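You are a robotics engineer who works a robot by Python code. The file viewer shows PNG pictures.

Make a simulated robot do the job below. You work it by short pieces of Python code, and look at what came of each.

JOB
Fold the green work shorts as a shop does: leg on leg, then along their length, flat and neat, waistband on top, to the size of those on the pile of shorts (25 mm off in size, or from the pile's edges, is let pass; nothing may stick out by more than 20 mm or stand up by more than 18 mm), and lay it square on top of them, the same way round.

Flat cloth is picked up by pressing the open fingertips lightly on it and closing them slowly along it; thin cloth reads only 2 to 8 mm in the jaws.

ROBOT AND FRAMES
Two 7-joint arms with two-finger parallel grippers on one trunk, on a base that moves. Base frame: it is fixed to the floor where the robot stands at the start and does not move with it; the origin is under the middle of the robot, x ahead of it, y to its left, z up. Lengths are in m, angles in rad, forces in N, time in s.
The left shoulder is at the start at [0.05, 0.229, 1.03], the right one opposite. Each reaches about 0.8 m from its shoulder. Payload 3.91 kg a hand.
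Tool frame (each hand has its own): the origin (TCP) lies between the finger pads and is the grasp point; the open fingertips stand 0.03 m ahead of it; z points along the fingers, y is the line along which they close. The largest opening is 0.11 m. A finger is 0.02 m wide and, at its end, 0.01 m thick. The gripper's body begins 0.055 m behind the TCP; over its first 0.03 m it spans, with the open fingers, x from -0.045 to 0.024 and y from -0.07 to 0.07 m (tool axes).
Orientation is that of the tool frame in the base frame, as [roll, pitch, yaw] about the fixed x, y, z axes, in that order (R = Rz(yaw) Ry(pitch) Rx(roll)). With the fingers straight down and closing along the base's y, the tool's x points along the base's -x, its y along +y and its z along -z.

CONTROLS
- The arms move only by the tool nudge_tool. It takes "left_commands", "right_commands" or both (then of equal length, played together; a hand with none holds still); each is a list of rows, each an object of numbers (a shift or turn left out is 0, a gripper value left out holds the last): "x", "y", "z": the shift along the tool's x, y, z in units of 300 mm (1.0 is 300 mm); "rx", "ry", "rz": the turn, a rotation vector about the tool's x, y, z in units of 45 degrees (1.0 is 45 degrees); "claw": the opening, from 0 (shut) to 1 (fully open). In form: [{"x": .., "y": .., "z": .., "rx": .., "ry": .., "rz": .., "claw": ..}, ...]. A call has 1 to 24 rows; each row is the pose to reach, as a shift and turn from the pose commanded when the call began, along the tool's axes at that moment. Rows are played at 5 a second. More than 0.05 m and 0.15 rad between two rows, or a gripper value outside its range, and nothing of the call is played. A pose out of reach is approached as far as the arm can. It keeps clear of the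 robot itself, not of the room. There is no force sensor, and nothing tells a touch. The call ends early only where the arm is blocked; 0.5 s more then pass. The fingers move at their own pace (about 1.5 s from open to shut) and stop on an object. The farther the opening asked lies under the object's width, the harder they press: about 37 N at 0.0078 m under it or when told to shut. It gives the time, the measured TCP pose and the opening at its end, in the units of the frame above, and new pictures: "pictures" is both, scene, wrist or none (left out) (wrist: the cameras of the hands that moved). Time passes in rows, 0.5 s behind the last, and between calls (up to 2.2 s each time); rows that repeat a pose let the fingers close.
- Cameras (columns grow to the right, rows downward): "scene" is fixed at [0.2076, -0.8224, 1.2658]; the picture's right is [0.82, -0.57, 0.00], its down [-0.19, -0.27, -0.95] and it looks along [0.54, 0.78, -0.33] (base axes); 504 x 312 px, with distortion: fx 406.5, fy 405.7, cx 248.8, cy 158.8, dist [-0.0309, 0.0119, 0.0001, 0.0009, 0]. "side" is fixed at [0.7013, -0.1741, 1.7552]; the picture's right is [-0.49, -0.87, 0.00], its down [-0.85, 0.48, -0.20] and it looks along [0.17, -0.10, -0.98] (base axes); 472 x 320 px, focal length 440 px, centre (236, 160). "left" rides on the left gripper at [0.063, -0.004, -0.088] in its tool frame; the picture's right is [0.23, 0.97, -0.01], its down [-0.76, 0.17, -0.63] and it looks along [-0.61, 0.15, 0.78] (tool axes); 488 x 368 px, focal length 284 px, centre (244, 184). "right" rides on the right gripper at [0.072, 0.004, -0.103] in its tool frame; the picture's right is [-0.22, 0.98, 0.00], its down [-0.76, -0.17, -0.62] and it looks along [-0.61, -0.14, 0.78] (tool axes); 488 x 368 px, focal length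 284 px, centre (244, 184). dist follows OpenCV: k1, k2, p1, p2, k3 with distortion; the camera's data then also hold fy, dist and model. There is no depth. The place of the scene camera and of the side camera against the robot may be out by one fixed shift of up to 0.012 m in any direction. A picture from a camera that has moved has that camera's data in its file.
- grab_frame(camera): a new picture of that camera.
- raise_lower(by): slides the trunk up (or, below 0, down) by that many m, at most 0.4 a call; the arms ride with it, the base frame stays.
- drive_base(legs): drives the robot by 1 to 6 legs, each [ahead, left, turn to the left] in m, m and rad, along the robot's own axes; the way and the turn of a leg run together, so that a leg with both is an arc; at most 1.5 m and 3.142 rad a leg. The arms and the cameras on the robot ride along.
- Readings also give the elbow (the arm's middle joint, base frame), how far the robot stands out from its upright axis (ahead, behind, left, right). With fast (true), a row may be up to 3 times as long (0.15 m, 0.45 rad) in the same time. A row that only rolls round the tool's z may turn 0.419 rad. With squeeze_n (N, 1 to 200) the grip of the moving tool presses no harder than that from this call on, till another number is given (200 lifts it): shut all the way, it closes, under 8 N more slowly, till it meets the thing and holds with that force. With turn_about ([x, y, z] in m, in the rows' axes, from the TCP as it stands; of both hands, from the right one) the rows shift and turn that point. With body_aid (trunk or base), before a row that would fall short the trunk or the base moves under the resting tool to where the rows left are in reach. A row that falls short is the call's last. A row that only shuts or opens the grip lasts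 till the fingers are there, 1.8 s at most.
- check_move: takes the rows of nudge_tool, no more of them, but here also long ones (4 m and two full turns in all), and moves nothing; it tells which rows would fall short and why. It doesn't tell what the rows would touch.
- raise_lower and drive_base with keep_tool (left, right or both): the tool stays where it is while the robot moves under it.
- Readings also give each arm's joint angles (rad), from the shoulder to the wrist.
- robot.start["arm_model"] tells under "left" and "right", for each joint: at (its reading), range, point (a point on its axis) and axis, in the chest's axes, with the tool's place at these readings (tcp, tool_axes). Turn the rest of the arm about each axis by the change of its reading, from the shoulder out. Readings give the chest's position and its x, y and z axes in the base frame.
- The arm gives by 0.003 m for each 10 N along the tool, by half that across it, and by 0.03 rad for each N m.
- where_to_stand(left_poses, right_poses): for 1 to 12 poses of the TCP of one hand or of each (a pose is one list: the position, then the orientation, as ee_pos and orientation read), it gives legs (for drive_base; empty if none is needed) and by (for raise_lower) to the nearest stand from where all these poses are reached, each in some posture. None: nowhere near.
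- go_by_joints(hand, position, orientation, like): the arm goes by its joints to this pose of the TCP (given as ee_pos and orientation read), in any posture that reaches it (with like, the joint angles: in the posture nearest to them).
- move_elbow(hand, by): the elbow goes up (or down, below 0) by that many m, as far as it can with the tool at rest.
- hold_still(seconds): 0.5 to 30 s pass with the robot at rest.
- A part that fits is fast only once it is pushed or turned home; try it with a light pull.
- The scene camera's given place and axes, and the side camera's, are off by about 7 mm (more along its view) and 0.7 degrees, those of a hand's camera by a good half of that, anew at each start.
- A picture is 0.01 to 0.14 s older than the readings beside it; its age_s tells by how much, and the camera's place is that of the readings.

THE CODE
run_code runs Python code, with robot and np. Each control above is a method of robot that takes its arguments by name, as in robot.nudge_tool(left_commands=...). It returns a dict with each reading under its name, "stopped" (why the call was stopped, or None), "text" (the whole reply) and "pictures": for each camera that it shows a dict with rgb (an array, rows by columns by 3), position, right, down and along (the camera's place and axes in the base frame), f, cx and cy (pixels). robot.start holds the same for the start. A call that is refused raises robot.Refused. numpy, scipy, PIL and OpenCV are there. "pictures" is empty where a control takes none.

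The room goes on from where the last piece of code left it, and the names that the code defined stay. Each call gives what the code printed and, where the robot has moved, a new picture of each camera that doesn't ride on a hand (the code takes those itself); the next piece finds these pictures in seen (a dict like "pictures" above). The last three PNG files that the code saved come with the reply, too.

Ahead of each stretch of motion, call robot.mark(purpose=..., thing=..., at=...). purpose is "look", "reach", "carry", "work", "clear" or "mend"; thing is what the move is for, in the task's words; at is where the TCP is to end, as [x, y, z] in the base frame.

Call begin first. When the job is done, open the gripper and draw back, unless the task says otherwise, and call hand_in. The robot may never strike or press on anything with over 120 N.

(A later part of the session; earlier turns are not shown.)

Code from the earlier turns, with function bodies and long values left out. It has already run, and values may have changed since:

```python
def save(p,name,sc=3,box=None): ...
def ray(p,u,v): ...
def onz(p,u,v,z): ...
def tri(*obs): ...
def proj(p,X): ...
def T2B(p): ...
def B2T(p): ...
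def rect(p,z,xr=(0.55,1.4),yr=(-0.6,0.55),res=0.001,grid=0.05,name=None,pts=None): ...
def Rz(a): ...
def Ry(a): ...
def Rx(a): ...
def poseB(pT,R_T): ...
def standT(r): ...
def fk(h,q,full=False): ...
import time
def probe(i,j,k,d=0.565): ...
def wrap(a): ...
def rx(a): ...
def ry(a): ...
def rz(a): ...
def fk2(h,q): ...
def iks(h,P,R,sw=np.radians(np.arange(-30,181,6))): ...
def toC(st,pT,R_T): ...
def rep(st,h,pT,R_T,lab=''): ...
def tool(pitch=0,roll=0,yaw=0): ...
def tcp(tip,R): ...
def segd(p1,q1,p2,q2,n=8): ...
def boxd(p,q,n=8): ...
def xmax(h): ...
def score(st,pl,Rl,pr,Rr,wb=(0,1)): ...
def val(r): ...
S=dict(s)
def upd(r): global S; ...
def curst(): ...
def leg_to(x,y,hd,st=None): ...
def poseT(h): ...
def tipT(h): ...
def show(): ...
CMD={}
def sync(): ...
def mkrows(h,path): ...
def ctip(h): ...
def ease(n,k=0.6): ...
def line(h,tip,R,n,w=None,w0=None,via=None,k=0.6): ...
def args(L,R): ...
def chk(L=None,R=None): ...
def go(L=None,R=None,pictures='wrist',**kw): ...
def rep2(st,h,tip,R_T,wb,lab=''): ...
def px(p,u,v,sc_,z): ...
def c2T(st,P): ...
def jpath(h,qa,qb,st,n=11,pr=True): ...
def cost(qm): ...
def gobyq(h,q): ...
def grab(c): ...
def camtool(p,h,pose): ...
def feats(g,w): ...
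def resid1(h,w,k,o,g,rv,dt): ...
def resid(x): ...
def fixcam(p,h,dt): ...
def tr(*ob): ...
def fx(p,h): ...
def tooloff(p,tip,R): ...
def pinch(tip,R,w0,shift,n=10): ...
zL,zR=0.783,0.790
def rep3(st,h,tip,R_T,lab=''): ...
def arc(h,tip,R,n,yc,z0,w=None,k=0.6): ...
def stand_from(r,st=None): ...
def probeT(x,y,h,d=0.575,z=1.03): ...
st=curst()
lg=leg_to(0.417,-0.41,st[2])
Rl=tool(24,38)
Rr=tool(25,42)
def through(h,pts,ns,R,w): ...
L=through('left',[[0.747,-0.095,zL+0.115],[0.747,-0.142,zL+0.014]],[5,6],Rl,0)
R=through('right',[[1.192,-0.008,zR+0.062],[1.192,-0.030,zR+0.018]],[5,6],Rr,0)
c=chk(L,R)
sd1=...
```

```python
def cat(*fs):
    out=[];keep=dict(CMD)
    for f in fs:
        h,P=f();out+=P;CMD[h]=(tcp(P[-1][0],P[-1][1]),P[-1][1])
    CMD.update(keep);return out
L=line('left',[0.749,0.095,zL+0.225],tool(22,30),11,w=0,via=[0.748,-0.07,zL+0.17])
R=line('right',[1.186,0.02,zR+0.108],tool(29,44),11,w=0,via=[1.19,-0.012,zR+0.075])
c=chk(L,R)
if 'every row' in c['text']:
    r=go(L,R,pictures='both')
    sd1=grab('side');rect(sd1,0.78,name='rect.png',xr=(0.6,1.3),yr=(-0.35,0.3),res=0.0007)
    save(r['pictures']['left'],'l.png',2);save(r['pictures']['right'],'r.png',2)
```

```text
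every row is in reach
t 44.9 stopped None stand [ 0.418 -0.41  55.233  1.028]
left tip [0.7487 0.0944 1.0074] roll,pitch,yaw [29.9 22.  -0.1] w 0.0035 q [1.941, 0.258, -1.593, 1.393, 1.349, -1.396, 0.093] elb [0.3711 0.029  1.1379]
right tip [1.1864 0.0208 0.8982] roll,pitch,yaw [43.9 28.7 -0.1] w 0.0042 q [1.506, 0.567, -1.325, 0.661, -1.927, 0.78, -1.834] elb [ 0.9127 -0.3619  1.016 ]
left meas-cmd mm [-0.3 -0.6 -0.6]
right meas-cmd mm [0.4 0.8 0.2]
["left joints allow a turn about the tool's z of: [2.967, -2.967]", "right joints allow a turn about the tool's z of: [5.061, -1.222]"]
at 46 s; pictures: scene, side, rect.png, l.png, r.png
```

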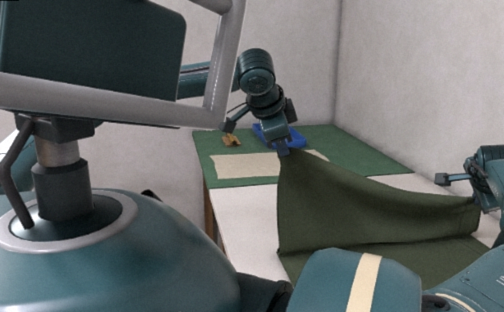

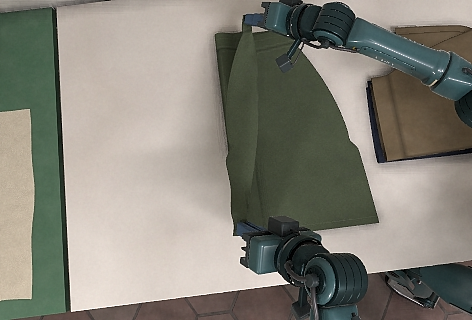

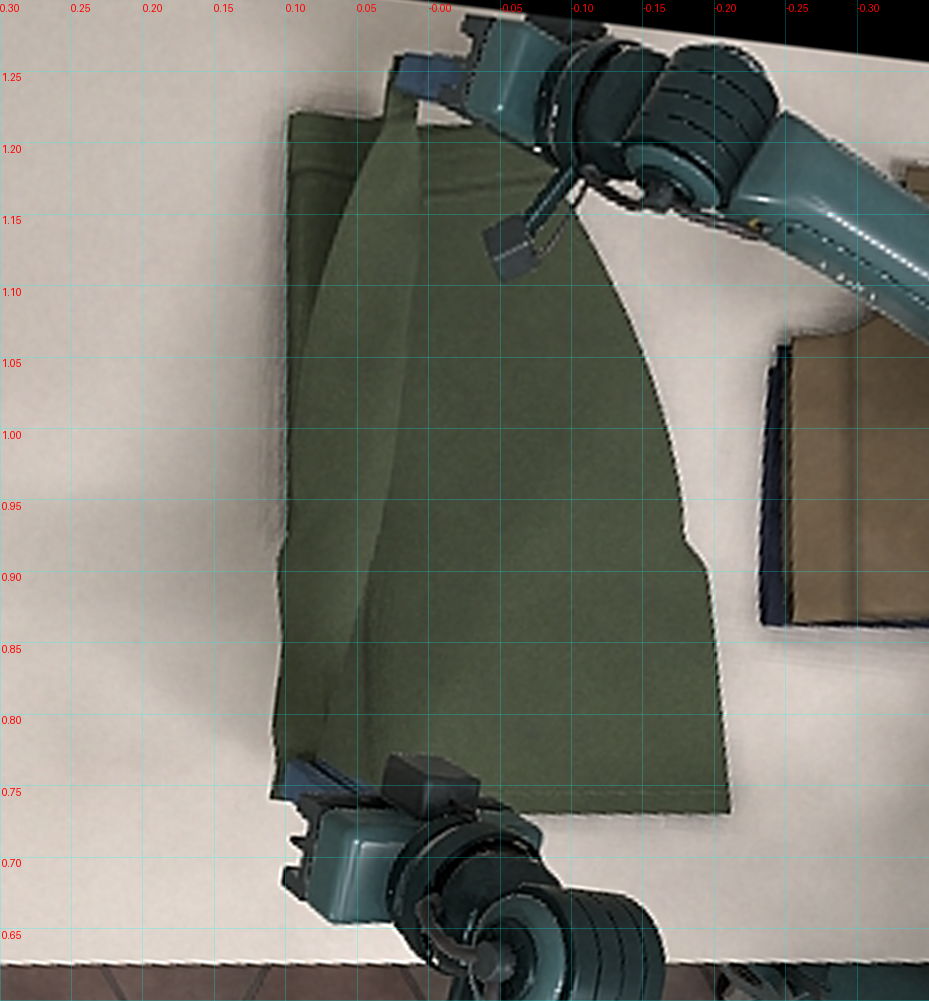

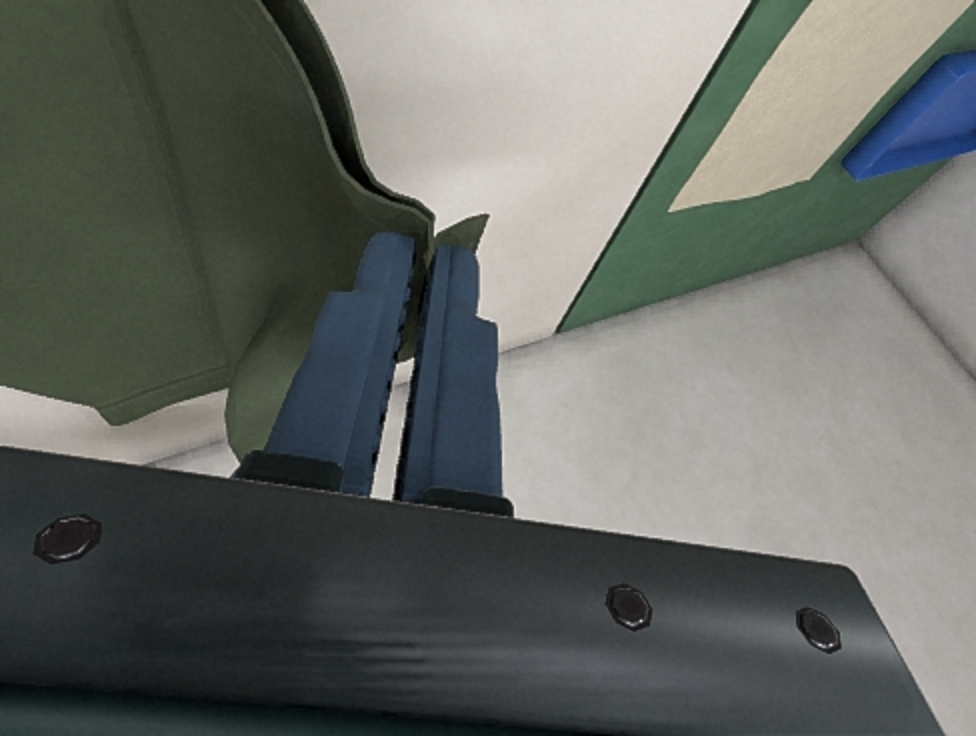

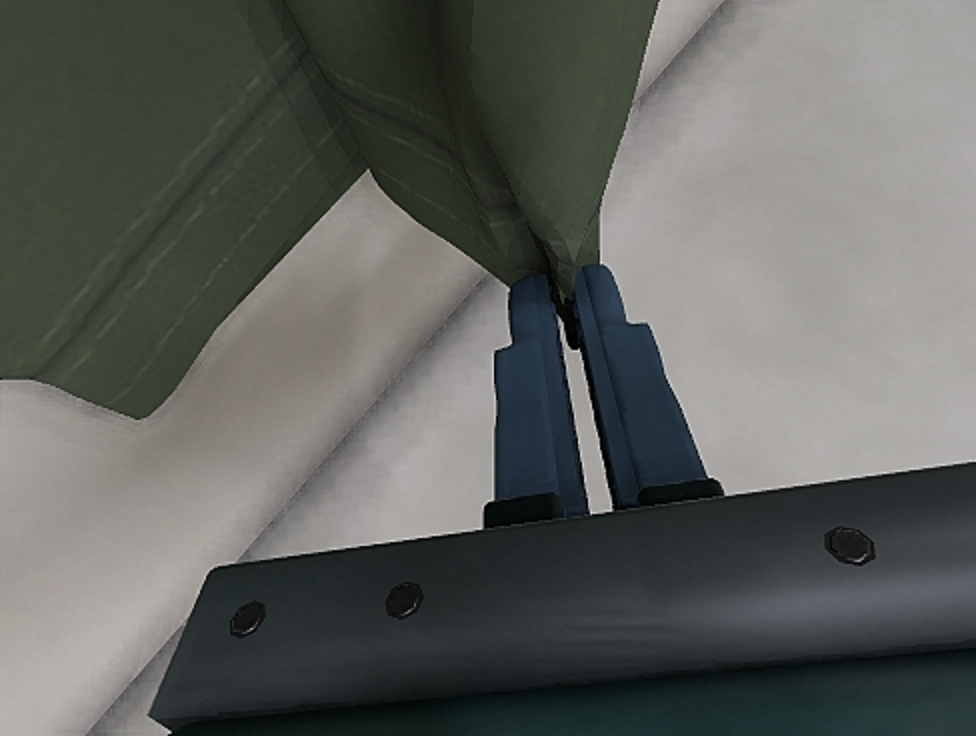

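```python
robot.mark(purpose='work',thing='green work shorts, lay the left leg on the right leg',at=list(map(float,T2B(tcp([0.746,-0.14,zL+0.014],Rl)))))
L=line('left',[0.746,-0.140,zL+0.014],Rl,12,w=0,via=[0.745,-0.055,zL+0.155])
R=line('right',[1.194,-0.030,zR+0.018],Rr,12,w=0,via=[1.193,-0.008,zR+0.06])
c=chk(L,R)
if 'every row' in c['text']:
    r=go(L,R)
    sd1=grab('side');rect(sd1,0.78,name='rect.png',xr=(0.6,1.3),yr=(-0.35,0.3),res=0.0007)
    save(r['pictures']['left'],'l.png',2);save(r['pictures']['right'],'r.png',2)
```

```text
every row is in reach
t 48.9 stopped None stand [ 0.418 -0.41  55.233  1.03 ]
left tip [ 0.746  -0.1411  0.7979] roll,pitch,yaw [37.8 24.2  0.1] w 0.0035 q [1.717, -0.192, -1.904, 1.824, 0.927, -1.543, 1.023] elb [ 0.4928 -0.0378  1.067 ]
right tip [ 1.1938 -0.03    0.8089] roll,pitch,yaw [42.2 25.3 -0.1] w 0.0042 q [1.332, 0.712, -1.309, 0.789, -1.85, 0.682, -1.906] elb [ 0.9265 -0.409   0.9763]
left meas-cmd mm [-0.  -1.1  0.9]
right meas-cmd mm [-0.2  0.   0.9]
["left joints allow a turn about the tool's z of: [2.443, -3.142]", "right joints allow a turn about the tool's z of: [5.061, -1.047]"]
at 49 s; pictures: scene, side, rect.png, l.png, r.png
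```

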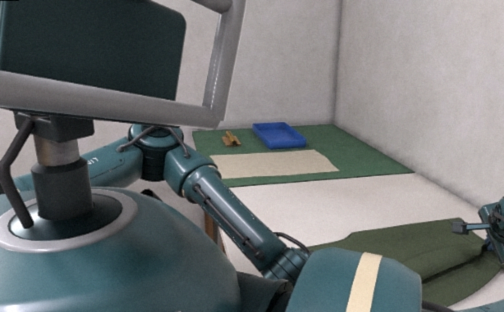

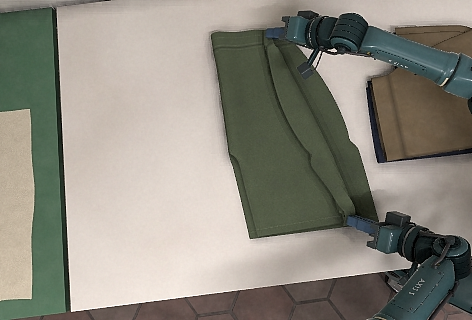

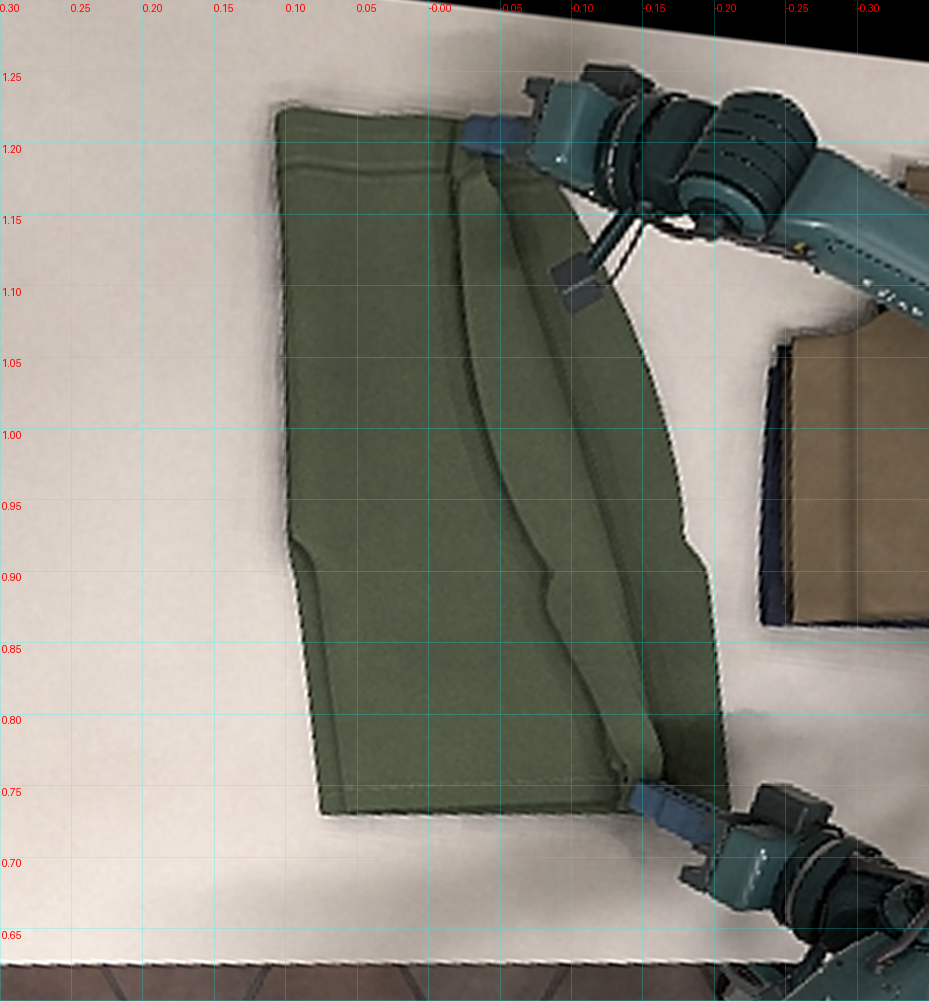

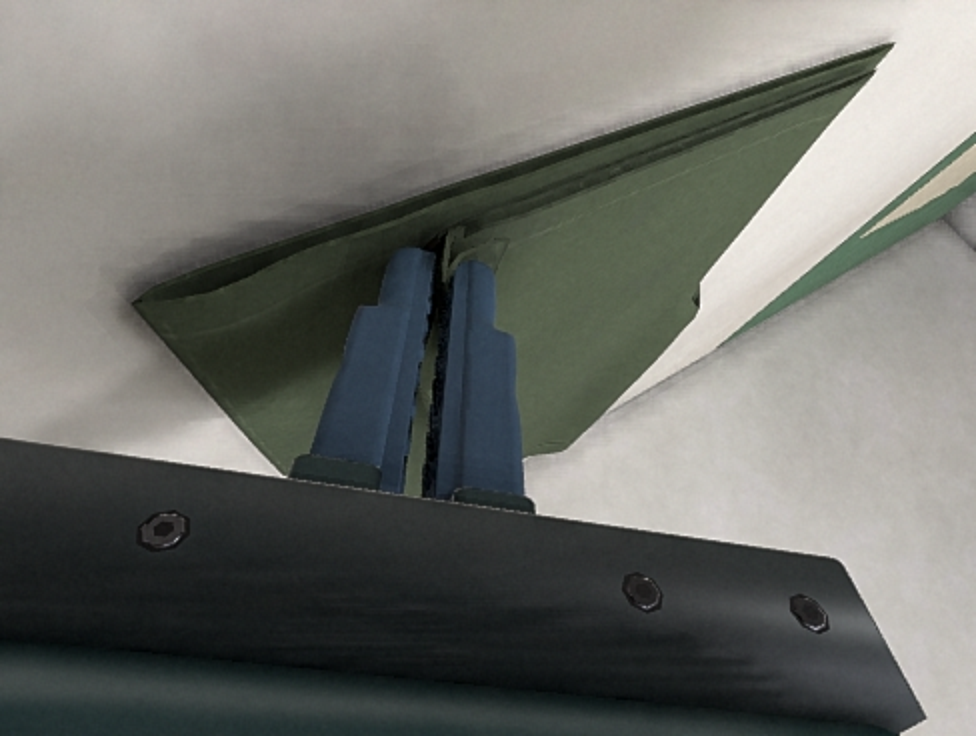

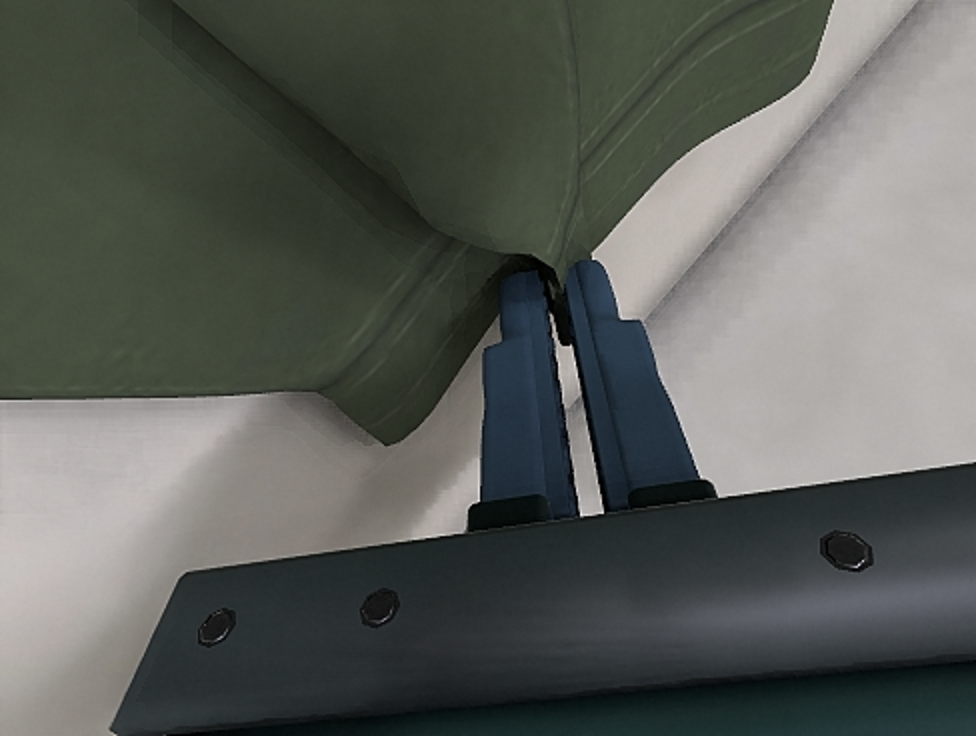

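```python
robot.mark(purpose='clear',thing='green work shorts, let go of the folded leg',at=list(map(float,T2B(tcp([0.746,-0.19,zL+0.05],Rl)))))
def release(h,w1,n,extra):
    a=ctip(h);R=CMD[h][1];yv=R[:,1]*np.sign(R[2,1])
    return [(a+yv*w1*t/2+np.array(extra)*t,R,max(w1*t,0.008)) for t in np.arange(1,n+1)/n]
L=release('left',0.04,4,[0,0,0.002]);R=release('right',0.04,4,[0,0,0.002])
L+=[(L[-1][0]+np.array([0,-0.06,0.008])*t,Rl,0.04) for t in ease(5)]
R+=[(R[-1][0]+np.array([0,-0.07,0.012])*t,Rr,0.04) for t in ease(5)]
c=chk(L,R)
if 'every row' in c['text']:
    r=go(L,R)
    sd1=grab('side');rect(sd1,0.78,name='rect.png',xr=(0.6,1.3),yr=(-0.35,0.3),res=0.0007)
    save(r['pictures']['left'],'l.png',2);save(r['pictures']['right'],'r.png',2)
```

```text
every row is in reach
t 51.2 stopped None stand [ 0.418 -0.41  55.233  1.03 ]
left tip [ 0.7456 -0.185   0.8189] roll,pitch,yaw [37.7 24.1 -0.2] w 0.0403 q [1.731, -0.288, -1.822, 1.817, 0.99, -1.642, 1.047] elb [ 0.5104 -0.0617  1.0719]
right tip [ 1.1947 -0.0845  0.8354] roll,pitch,yaw [41.7 24.8  0.1] w 0.0403 q [1.335, 0.925, -1.302, 1.051, -1.85, 0.749, -1.854] elb [ 0.9413 -0.471   0.9879]
left meas-cmd mm [-0.4 -0.7 -0.4]
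right meas-cmd mm [ 0.7  0.6 -0. ]
["left joints allow a turn about the tool's z of: [2.094, -2.269]", "right joints allow a turn about the tool's z of: [5.061, -1.047]"]
at 51 s; pictures: scene, side, rect.png, l.png, r.png
```

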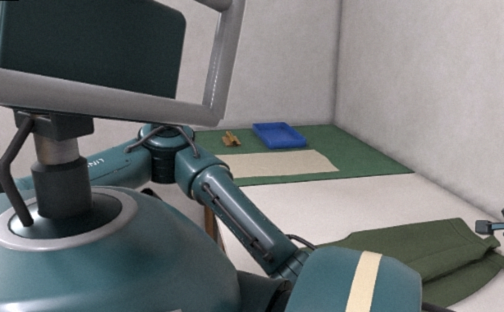

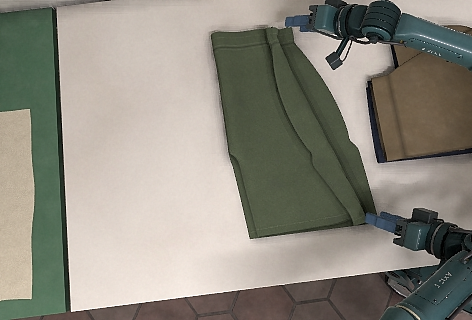

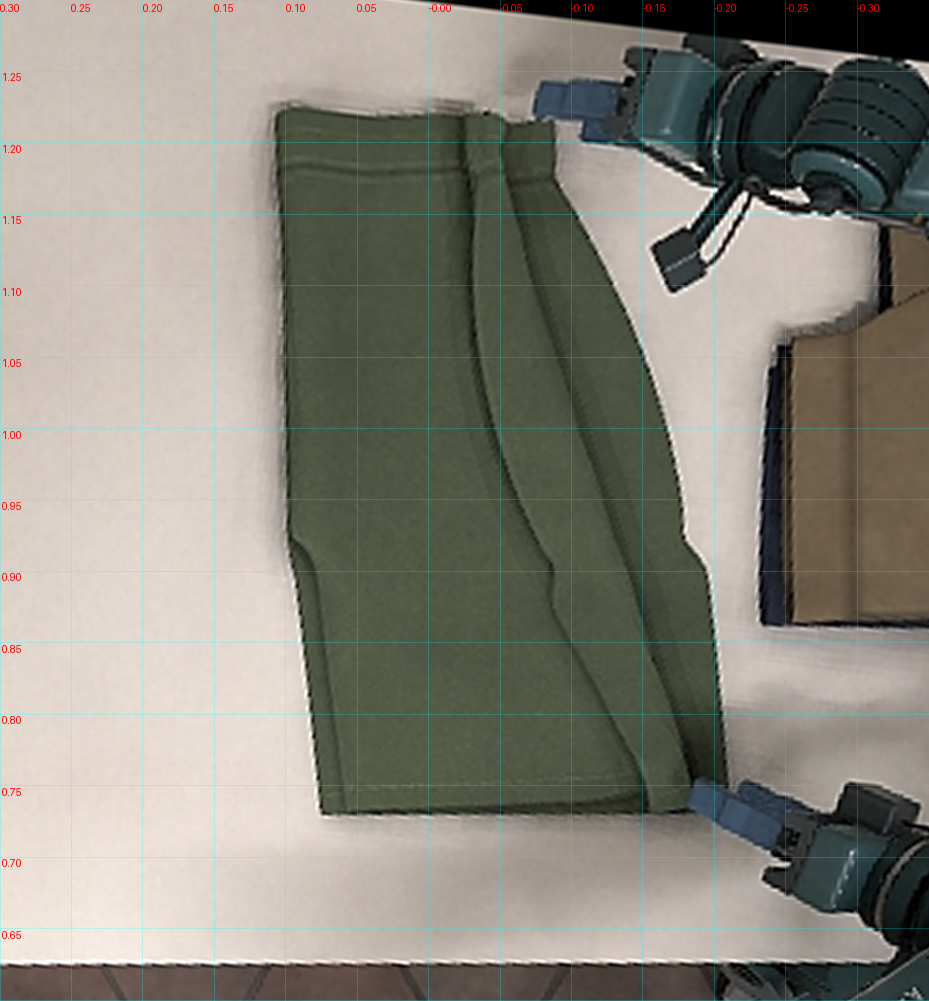

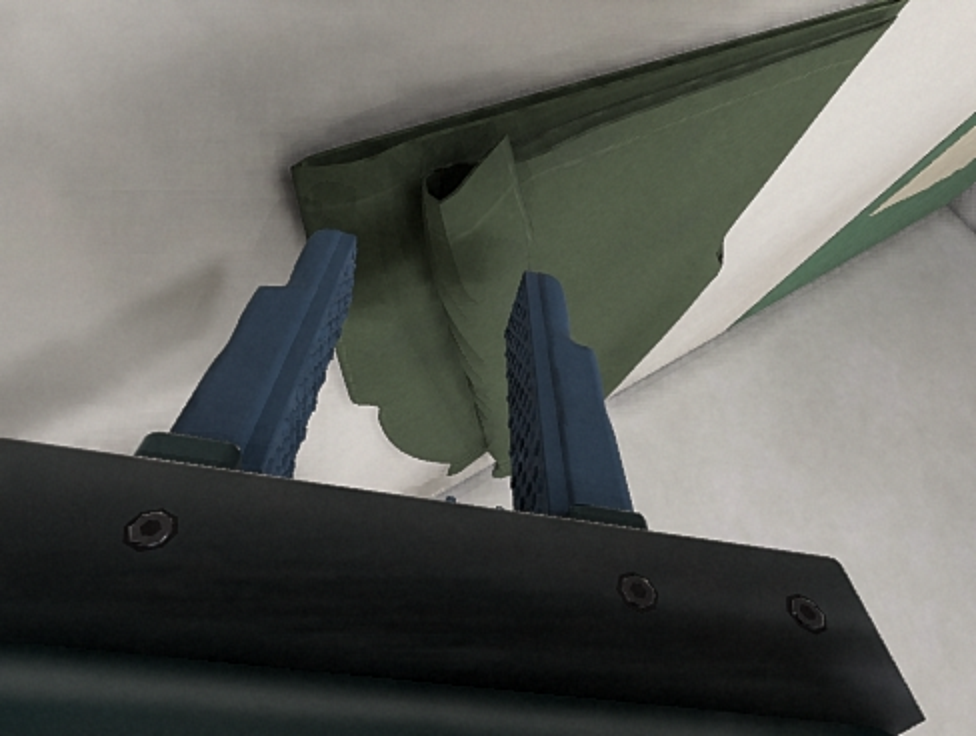

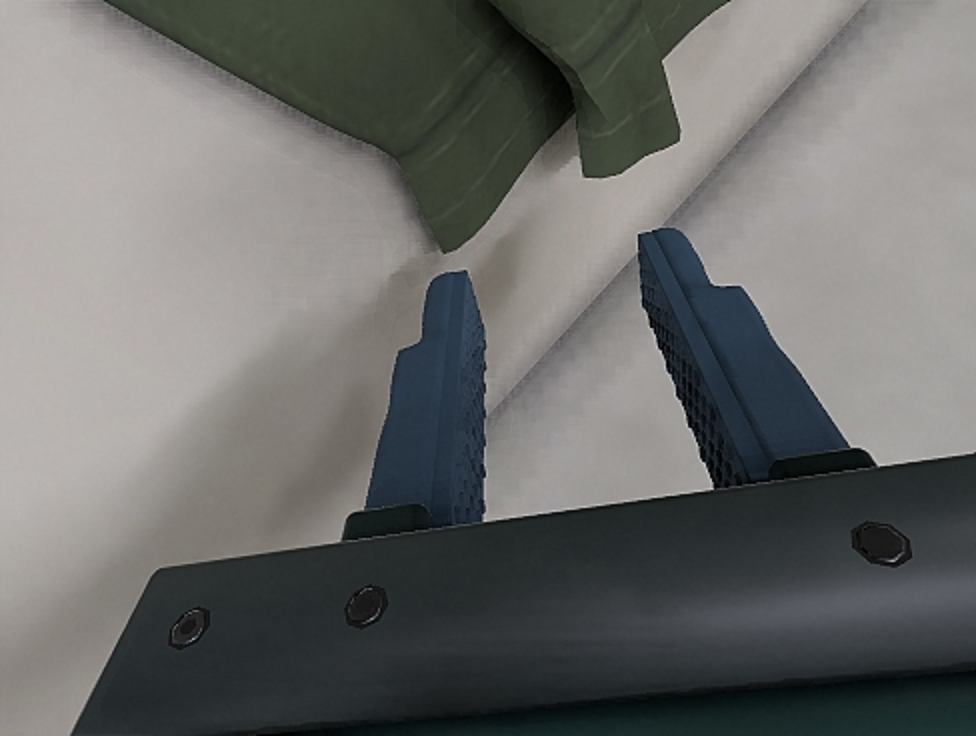

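```python
sd2=grab('side');lw=grab('left');rw=grab('right');sc2=grab('scene');print(S['time'])
rect(sd2,0.79,name='rect.png',xr=(0.65,1.3),yr=(-0.3,0.2),res=0.0006)
def bright(p,g=0.6): return (255*(p['rgb']/255.)**g).astype(np.uint8)
save(bright(lw),'l.png',5,(130,30,380,250));save(bright(sc2),'s.png',6,(300,200,504,312))
```

```text
51.2
at 51 s; pictures: rect.png, l.png, s.png
```

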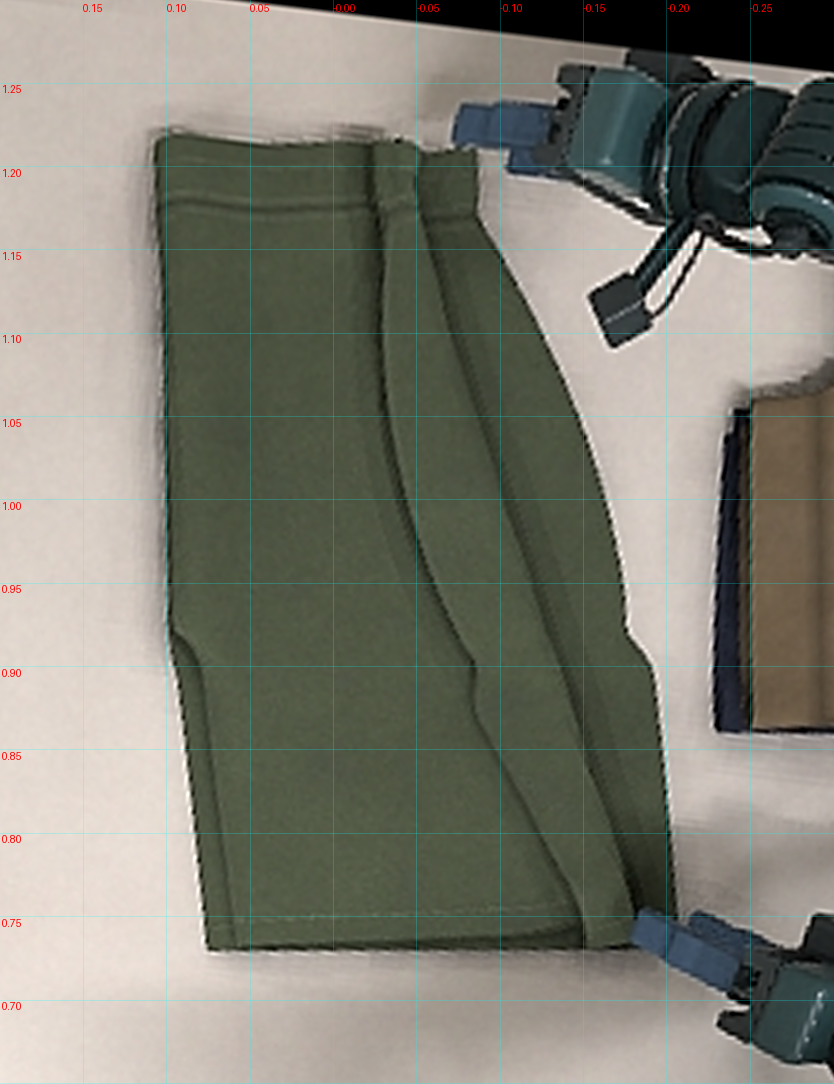

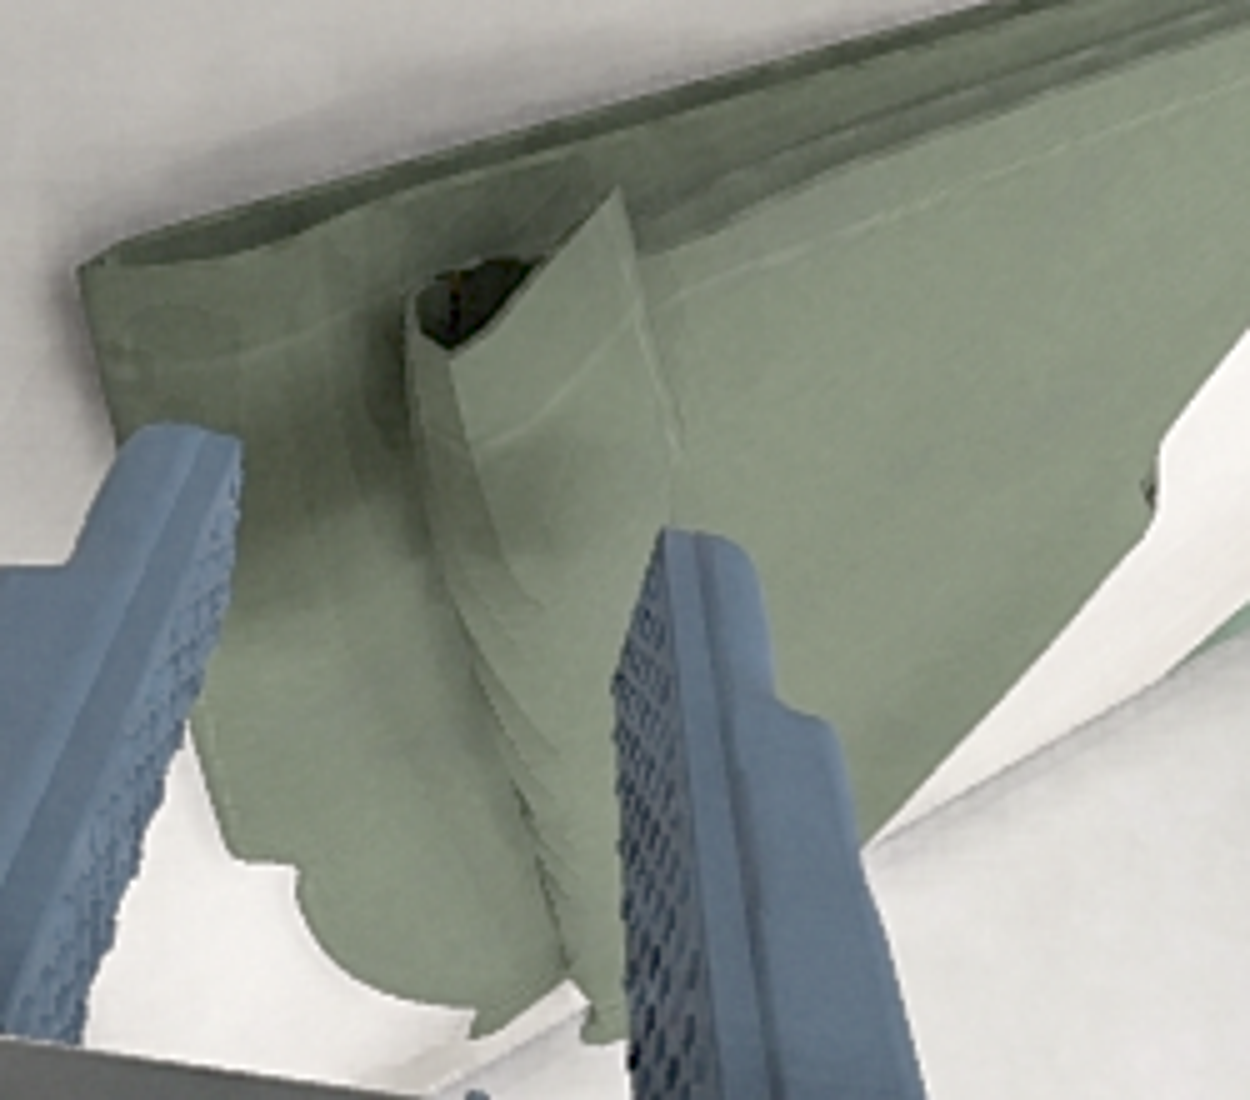

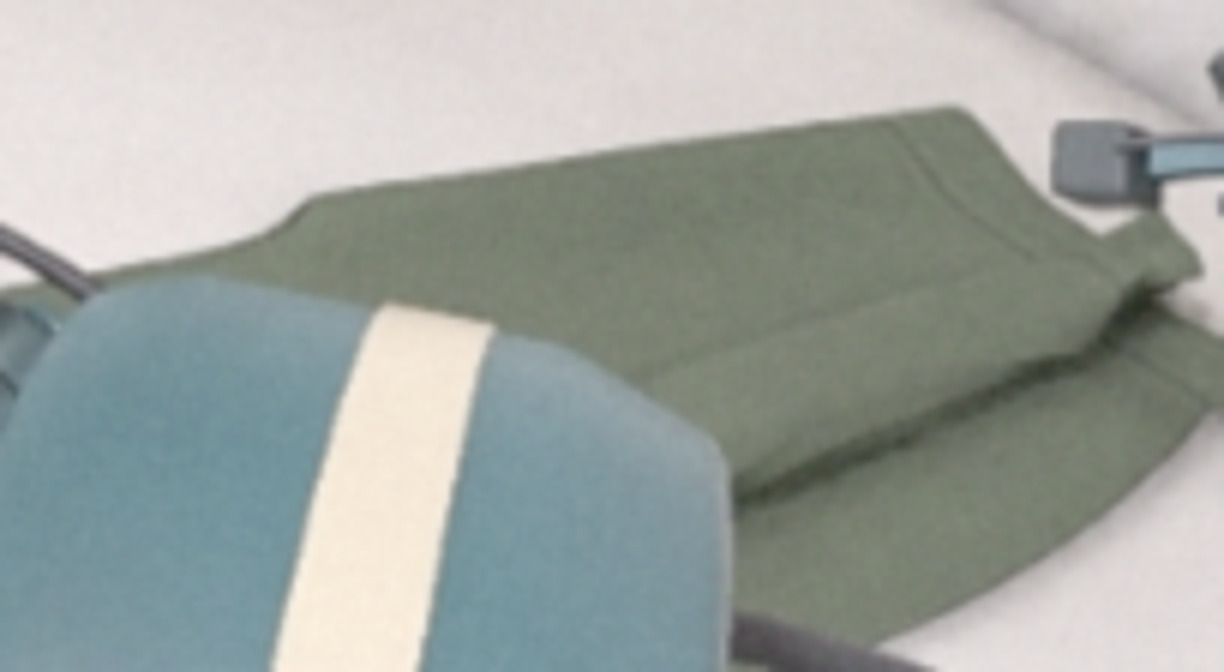

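```python
def xmax(h,ya=0):
    a=np.radians(abs(h));x=0.625-0.11*np.cos(a)-0.15*np.sin(a)-0.018
    dy=max(ya+0.652,0) if ya>-0.77 else (-0.77-ya)
    if dy<0.322: x=min(x,0.66-np.sqrt(0.322**2-dy**2))
    return x
def search(poses,hs,yas,zcs,pits,top=6):
    res=[]
    for h in hs:
      for ya in yas:
        for zc in zcs:
          for pl_,pr_ in pits:
            st=(xmax(h,ya),ya,h,zc);vs=[]
            for y,z,roll in poses:
                Rl=tool(pl_,roll);Rr=tool(pr_,roll)
                r=score(st,tcp([0.897,y,z],Rl),Rl,tcp([1.112,y,z],Rr),Rr);vs.append(r)
                if r is None:break
            v=min(val(r) for r in vs)
            if v>-9:res.append((round(float(v),2),h,round(float(st[0]),3),round(float(ya),2),pl_,pr_,zc,vs))
    res.sort(key=lambda x:-x[0])
    for x in res[:top]:print(x[:7],[tuple(float(v) for v in r.values()) for r in x[7]])
    return res
t0=time.time()
for roll in (15,30,45):
    print('end roll',roll)
    search([(-0.505,0.825,roll)],(10,20,30,40,50),np.arange(-0.8,-0.3,0.05),(1.03,1.12),((15,15),(25,25),(10,25),(25,35),(35,35)))
print(time.time()-t0)
```

```text
end roll 15
(0.8, 40, 0.338, -0.7, 35, 35, 1.03) [(0.546, 0.547, 0.12, 0.84, 0.17, 0.241)]
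(0.77, 40, 0.338, -0.75, 35, 35, 1.03) [(0.543, 0.576, 0.22, 0.86, 0.166, 0.25)]
(0.73, 30, 0.342, -0.6, 35, 35, 1.03) [(0.53, 0.535, 0.12, 0.87, 0.164, 0.24)]
(0.72, 30, 0.338, -0.65, 35, 35, 1.12) [(0.533, 0.573, 0.22, 0.81, 0.163, 0.233)]
(0.7, 30, 0.338, -0.65, 35, 35, 1.03) [(0.52, 0.561, 0.24, 0.88, 0.162, 0.252)]
(0.67, 10, 0.409, -0.45, 35, 35, 1.12) [(0.501, 0.515, 0.17, 0.77, 0.16, 0.224)]
end roll 30
(0.87, 40, 0.338, -0.75, 35, 35, 1.03) [(0.546, 0.552, 0.13, 0.86, 0.174, 0.241)]
(0.8, 30, 0.338, -0.65, 35, 35, 1.03) [(0.534, 0.543, 0.12, 0.88, 0.168, 0.24)]
(0.78, 30, 0.338, -0.7, 35, 35, 1.03) [(0.52, 0.566, 0.26, 0.85, 0.167, 0.252)]
(0.77, 30, 0.338, -0.7, 35, 35, 1.12) [(0.536, 0.58, 0.23, 0.78, 0.166, 0.23)]
(0.77, 40, 0.339, -0.8, 35, 35, 1.03) [(0.543, 0.58, 0.24, 0.83, 0.172, 0.251)]
(0.67, 30, 0.338, -0.65, 35, 35, 1.12) [(0.549, 0.558, 0.1, 0.84, 0.168, 0.218)]
end roll 45
(0.93, 40, 0.339, -0.8, 35, 35, 1.03) [(0.547, 0.561, 0.16, 0.83, 0.176, 0.241)]
(0.85, 30, 0.338, -0.7, 35, 35, 1.03) [(0.533, 0.552, 0.16, 0.88, 0.171, 0.241)]
(0.78, 30, 0.338, -0.75, 35, 35, 1.03) [(0.521, 0.575, 0.29, 0.79, 0.167, 0.253)]
(0.78, 30, 0.338, -0.7, 35, 35, 1.12) [(0.554, 0.571, 0.12, 0.89, 0.167, 0.215)]
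(0.73, 40, 0.339, -0.8, 35, 35, 1.12) [(0.567, 0.581, 0.11, 0.77, 0.175, 0.216)]
(0.52, 20, 0.342, -0.6, 35, 35, 1.03) [(0.536, 0.55, 0.1, 0.95, 0.151, 0.235)]
4.671394348144531
at 51 s; pictures: none, as the robot has not moved
```

```python
def padpose(x,y,z,w,R):
    # tip centre such that the +y pad's lowest tip corner is at (x,y,z)
    c=[R@np.array([a,w/2,0]) for a in (-0.01,0.01)];c=min(c,key=lambda v:v[2])
    return np.array([x,y,z])-c
Rs=tool(27,-3)
pl=padpose(0.815,-0.083,0.782,0.11,Rs);pr=padpose(1.068,-0.006,0.786,0.11,Rs);print(pl,pr)
st=curst()
rep3(st,'left',pl,Rs);rep3(st,'right',pr,Rs)
rep3(st,'left',padpose(0.815,-0.19,0.79,0.07,Rs),Rs);rep3(st,'right',padpose(1.068,-0.125,0.79,0.07,Rs),Rs)
print(score(st,tcp(pl,Rs),Rs,tcp(pr,Rs),Rs))
L=cat(lambda:('left',line('left',pl+[0,0,0.045],Rs,8,w=0.11,w0=0.04,via=[0.77,-0.18,0.87])),lambda:('left',line('left',pl,Rs,5,w=0.11,k=0.9)))
R=cat(lambda:('right',line('right',pr+[0,0,0.045],Rs,8,w=0.11,w0=0.04,via=[1.16,-0.09,0.89])),lambda:('right',line('right',pr,Rs,5,w=0.11,k=0.9)))
c=chk(L,R)
```

```text
[ 0.8239 -0.1377  0.7894] [ 1.0769 -0.0607  0.7934]
 l d=0.481 sw 10..162 best 86 m0.39 q[ 1.5 -0.  -1.6  1.5  1.3 -1.1  0.6]
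 r d=0.566 sw -29..142 best 106 m0.65 q[ 1.6  0.5 -1.9  0.9 -1.8  1.4 -1.7]
 l d=0.468 sw 22..146 best 86 m0.24 q[ 1.5 -0.2 -1.6  1.5  1.2 -1.2  0.8]
 r d=0.491 sw -29..134 best 106 m0.60 q[ 1.7  0.8 -2.   1.4 -1.9  1.4 -1.5]
{'dl': np.float64(0.481), 'dr': np.float64(0.566), 'ml': np.float64(0.39), 'mr': np.float64(0.65), 'cl': np.float64(0.212), 'cb': np.float64(0.265)}
every row is in reach
at 51 s; pictures: scene, side
```

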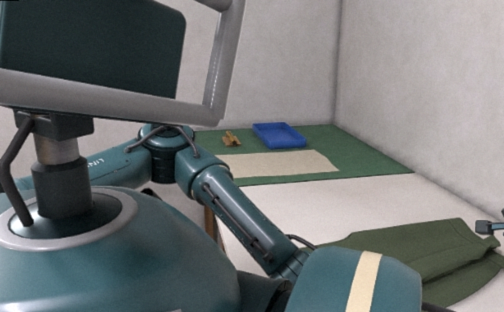

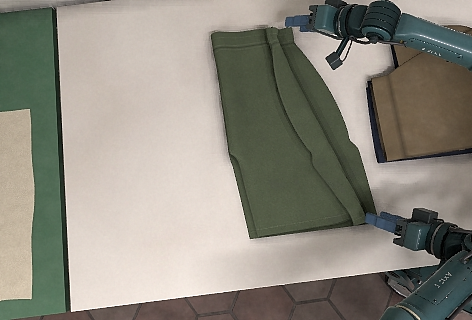

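```python
robot.mark(purpose='mend',thing='green work shorts, stroke the curled side flat',at=list(map(float,T2B(tcp(pl,Rs)))))
r=go(L,R)
sd1=grab('side');rect(sd1,0.78,name='rect.png',xr=(0.6,1.3),yr=(-0.35,0.3),res=0.0007)
save(bright(r['pictures']['left'],0.75),'l.png',2.5);save(bright(r['pictures']['right'],0.75),'r.png',2.5)
```

```text
t 54.7 stopped None stand [ 0.418 -0.41  55.233  1.029]
left tip [ 0.8235 -0.1383  0.7901] roll,pitch,yaw [-2.6 27.   0.2] w 0.1095 q [1.461, -0.012, -1.583, 1.464, 1.253, -1.122, 0.578] elb [0.4529 0.001  0.995 ]
right tip [ 1.0774 -0.0591  0.7968] roll,pitch,yaw [-2.4 27.   0.1] w 0.1092 q [1.506, 0.489, -1.573, 0.901, -2.068, 1.468, -1.737] elb [ 0.9004 -0.3409  1.0109]
left meas-cmd mm [-0.4 -0.6  0.7]
right meas-cmd mm [0.5 1.5 3.4]
["left joints allow a turn about the tool's z of: [3.491, -2.967]", "right joints allow a turn about the tool's z of: [4.887, -1.222]"]
at 55 s; pictures: scene, side, rect.png, l.png, r.png
```

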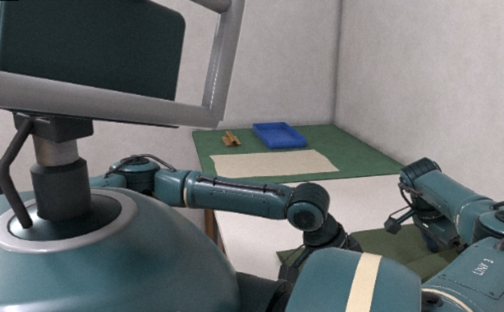

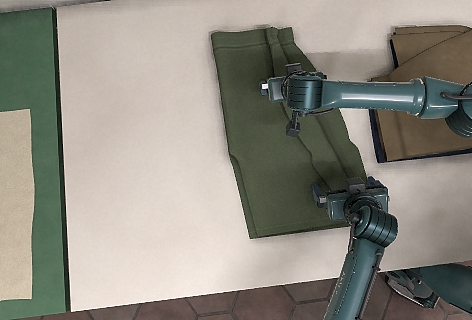

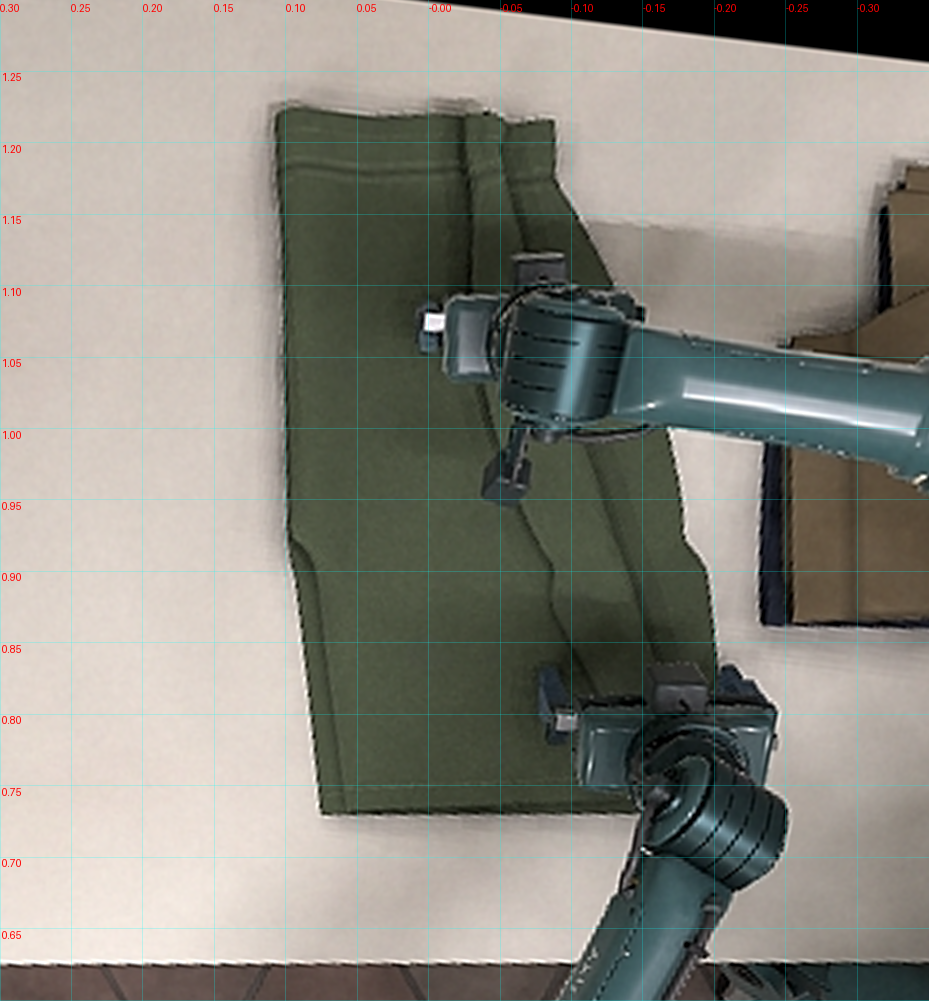

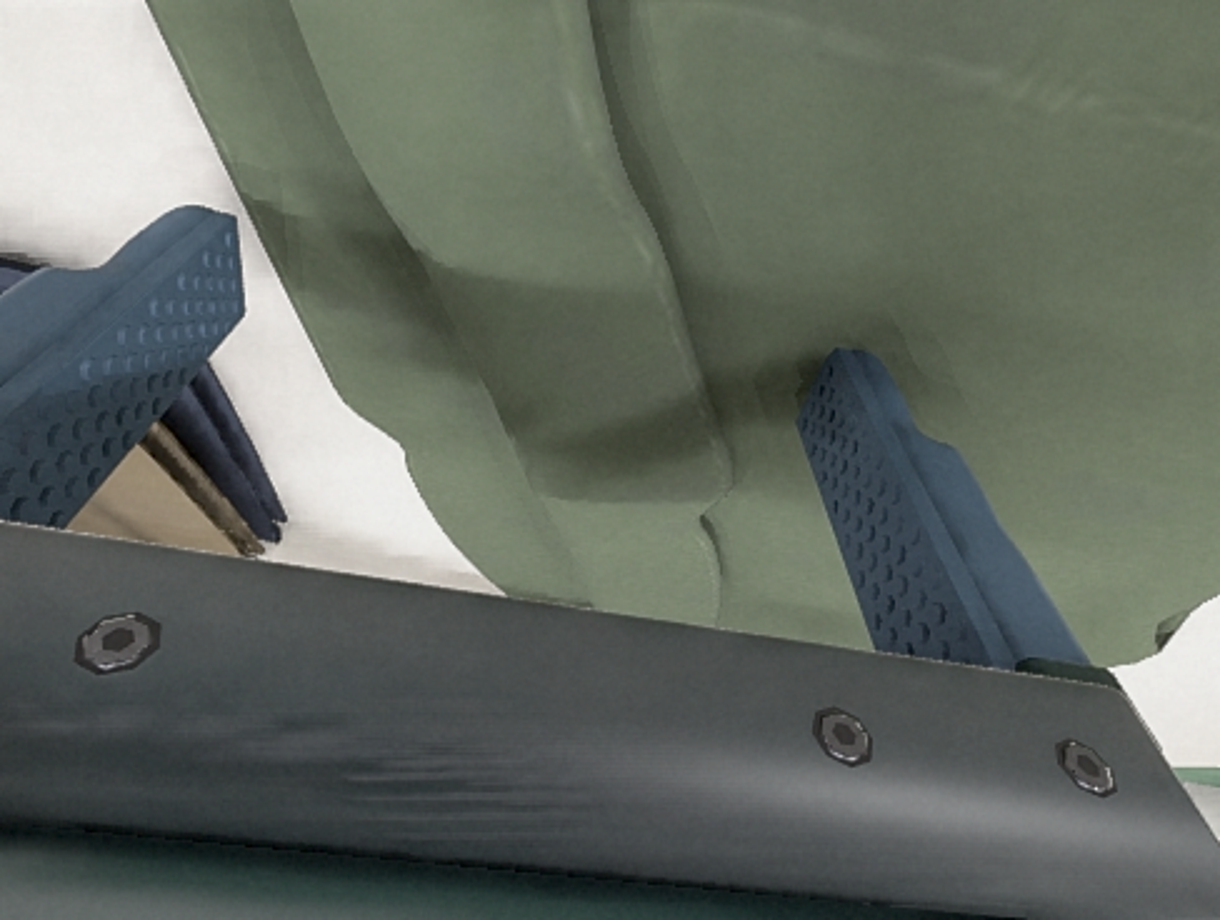

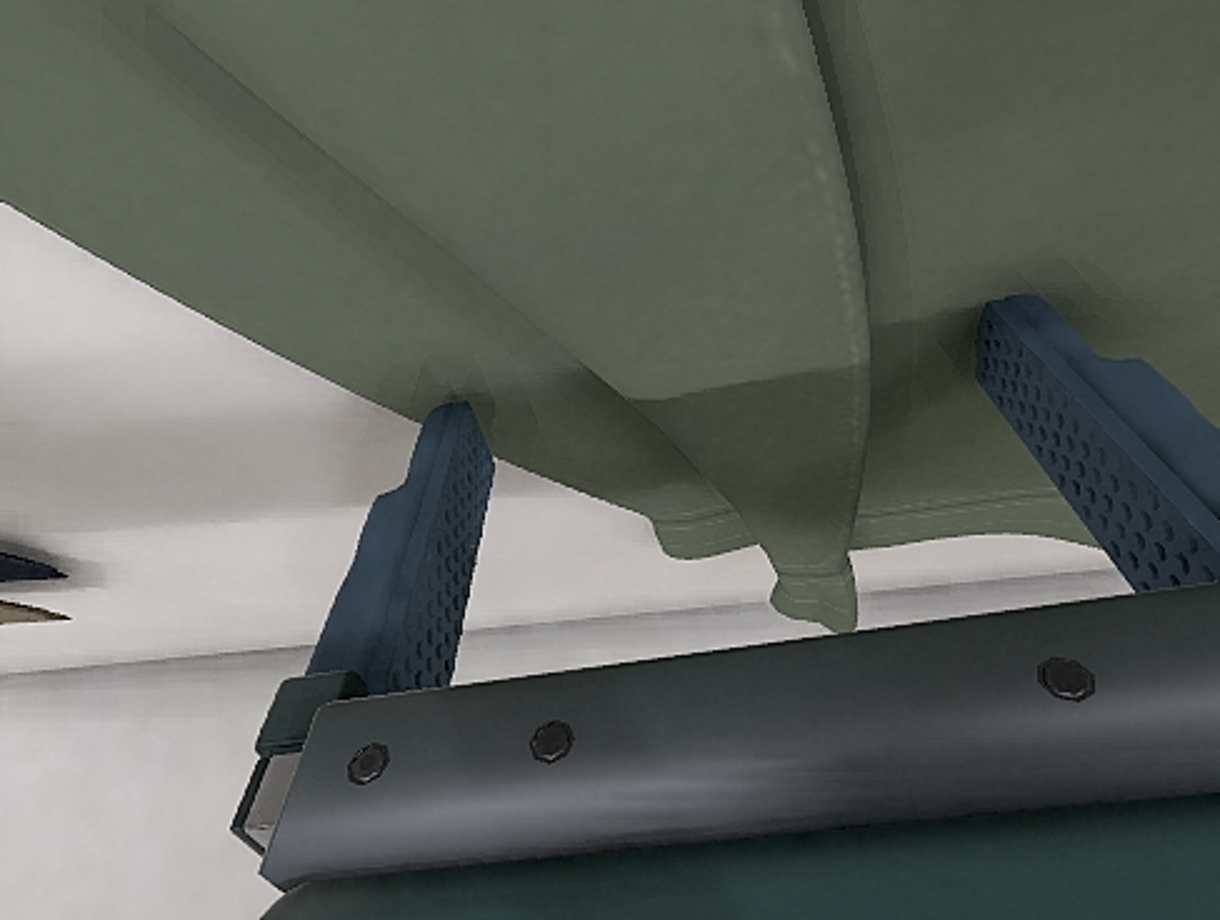

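```python
def sweep(x,y0,y1,z0,z1,w0,w1,n=9):
    P=[(padpose(x,y0,z0,w0,Rs),Rs,w0)]
    for t in ease(n,0.5):
        w=w0+(w1-w0)*t;P.append((padpose(x,y0+(y1-y0)*t,z0+(z1-z0)*t,w,Rs),Rs,w))
    return P
L=sweep(0.815,-0.083,-0.195,0.788,0.793,0.11,0.08,11)
R=sweep(1.068,-0.006,-0.125,0.7945,0.7995,0.11,0.075,11)
c=chk(L,R)
if 'every row' in c['text']:
    robot.mark(purpose='mend',thing='green work shorts, stroke the curled side flat',at=list(map(float,T2B(tcp(L[-1][0],Rs)))))
    r=go(L,R)
    sd1=grab('side');rect(sd1,0.78,name='rect.png',xr=(0.6,1.3),yr=(-0.35,0.3),res=0.0007)
    save(bright(r['pictures']['left'],0.75),'l.png',2.5);save(bright(r['pictures']['right'],0.75),'r.png',2.5)
```

```text
every row is in reach
t 57.7 stopped None stand [ 0.418 -0.41  55.233  1.029]
left tip [ 0.824  -0.2341  0.8002] roll,pitch,yaw [-3.1 27.1 -0.1] w 0.0801 q [1.478, -0.176, -1.595, 1.536, 1.176, -1.185, 0.822] elb [ 0.4902 -0.0342  1.0011]
right tip [ 1.077  -0.1612  0.8064] roll,pitch,yaw [-3.  27.  -0.2] w 0.0801 q [1.518, 0.864, -1.576, 1.415, -2.072, 1.55, -1.618] elb [ 0.9408 -0.4486  1.0173]
left meas-cmd mm [0.1 0.6 0.6]
right meas-cmd mm [0.1 1.  0.4]
["left joints allow a turn about the tool's z of: [3.84, -2.443]", "right joints allow a turn about the tool's z of: [5.061, -1.396]"]
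at 58 s; pictures: scene, side, rect.png, l.png, r.png
```

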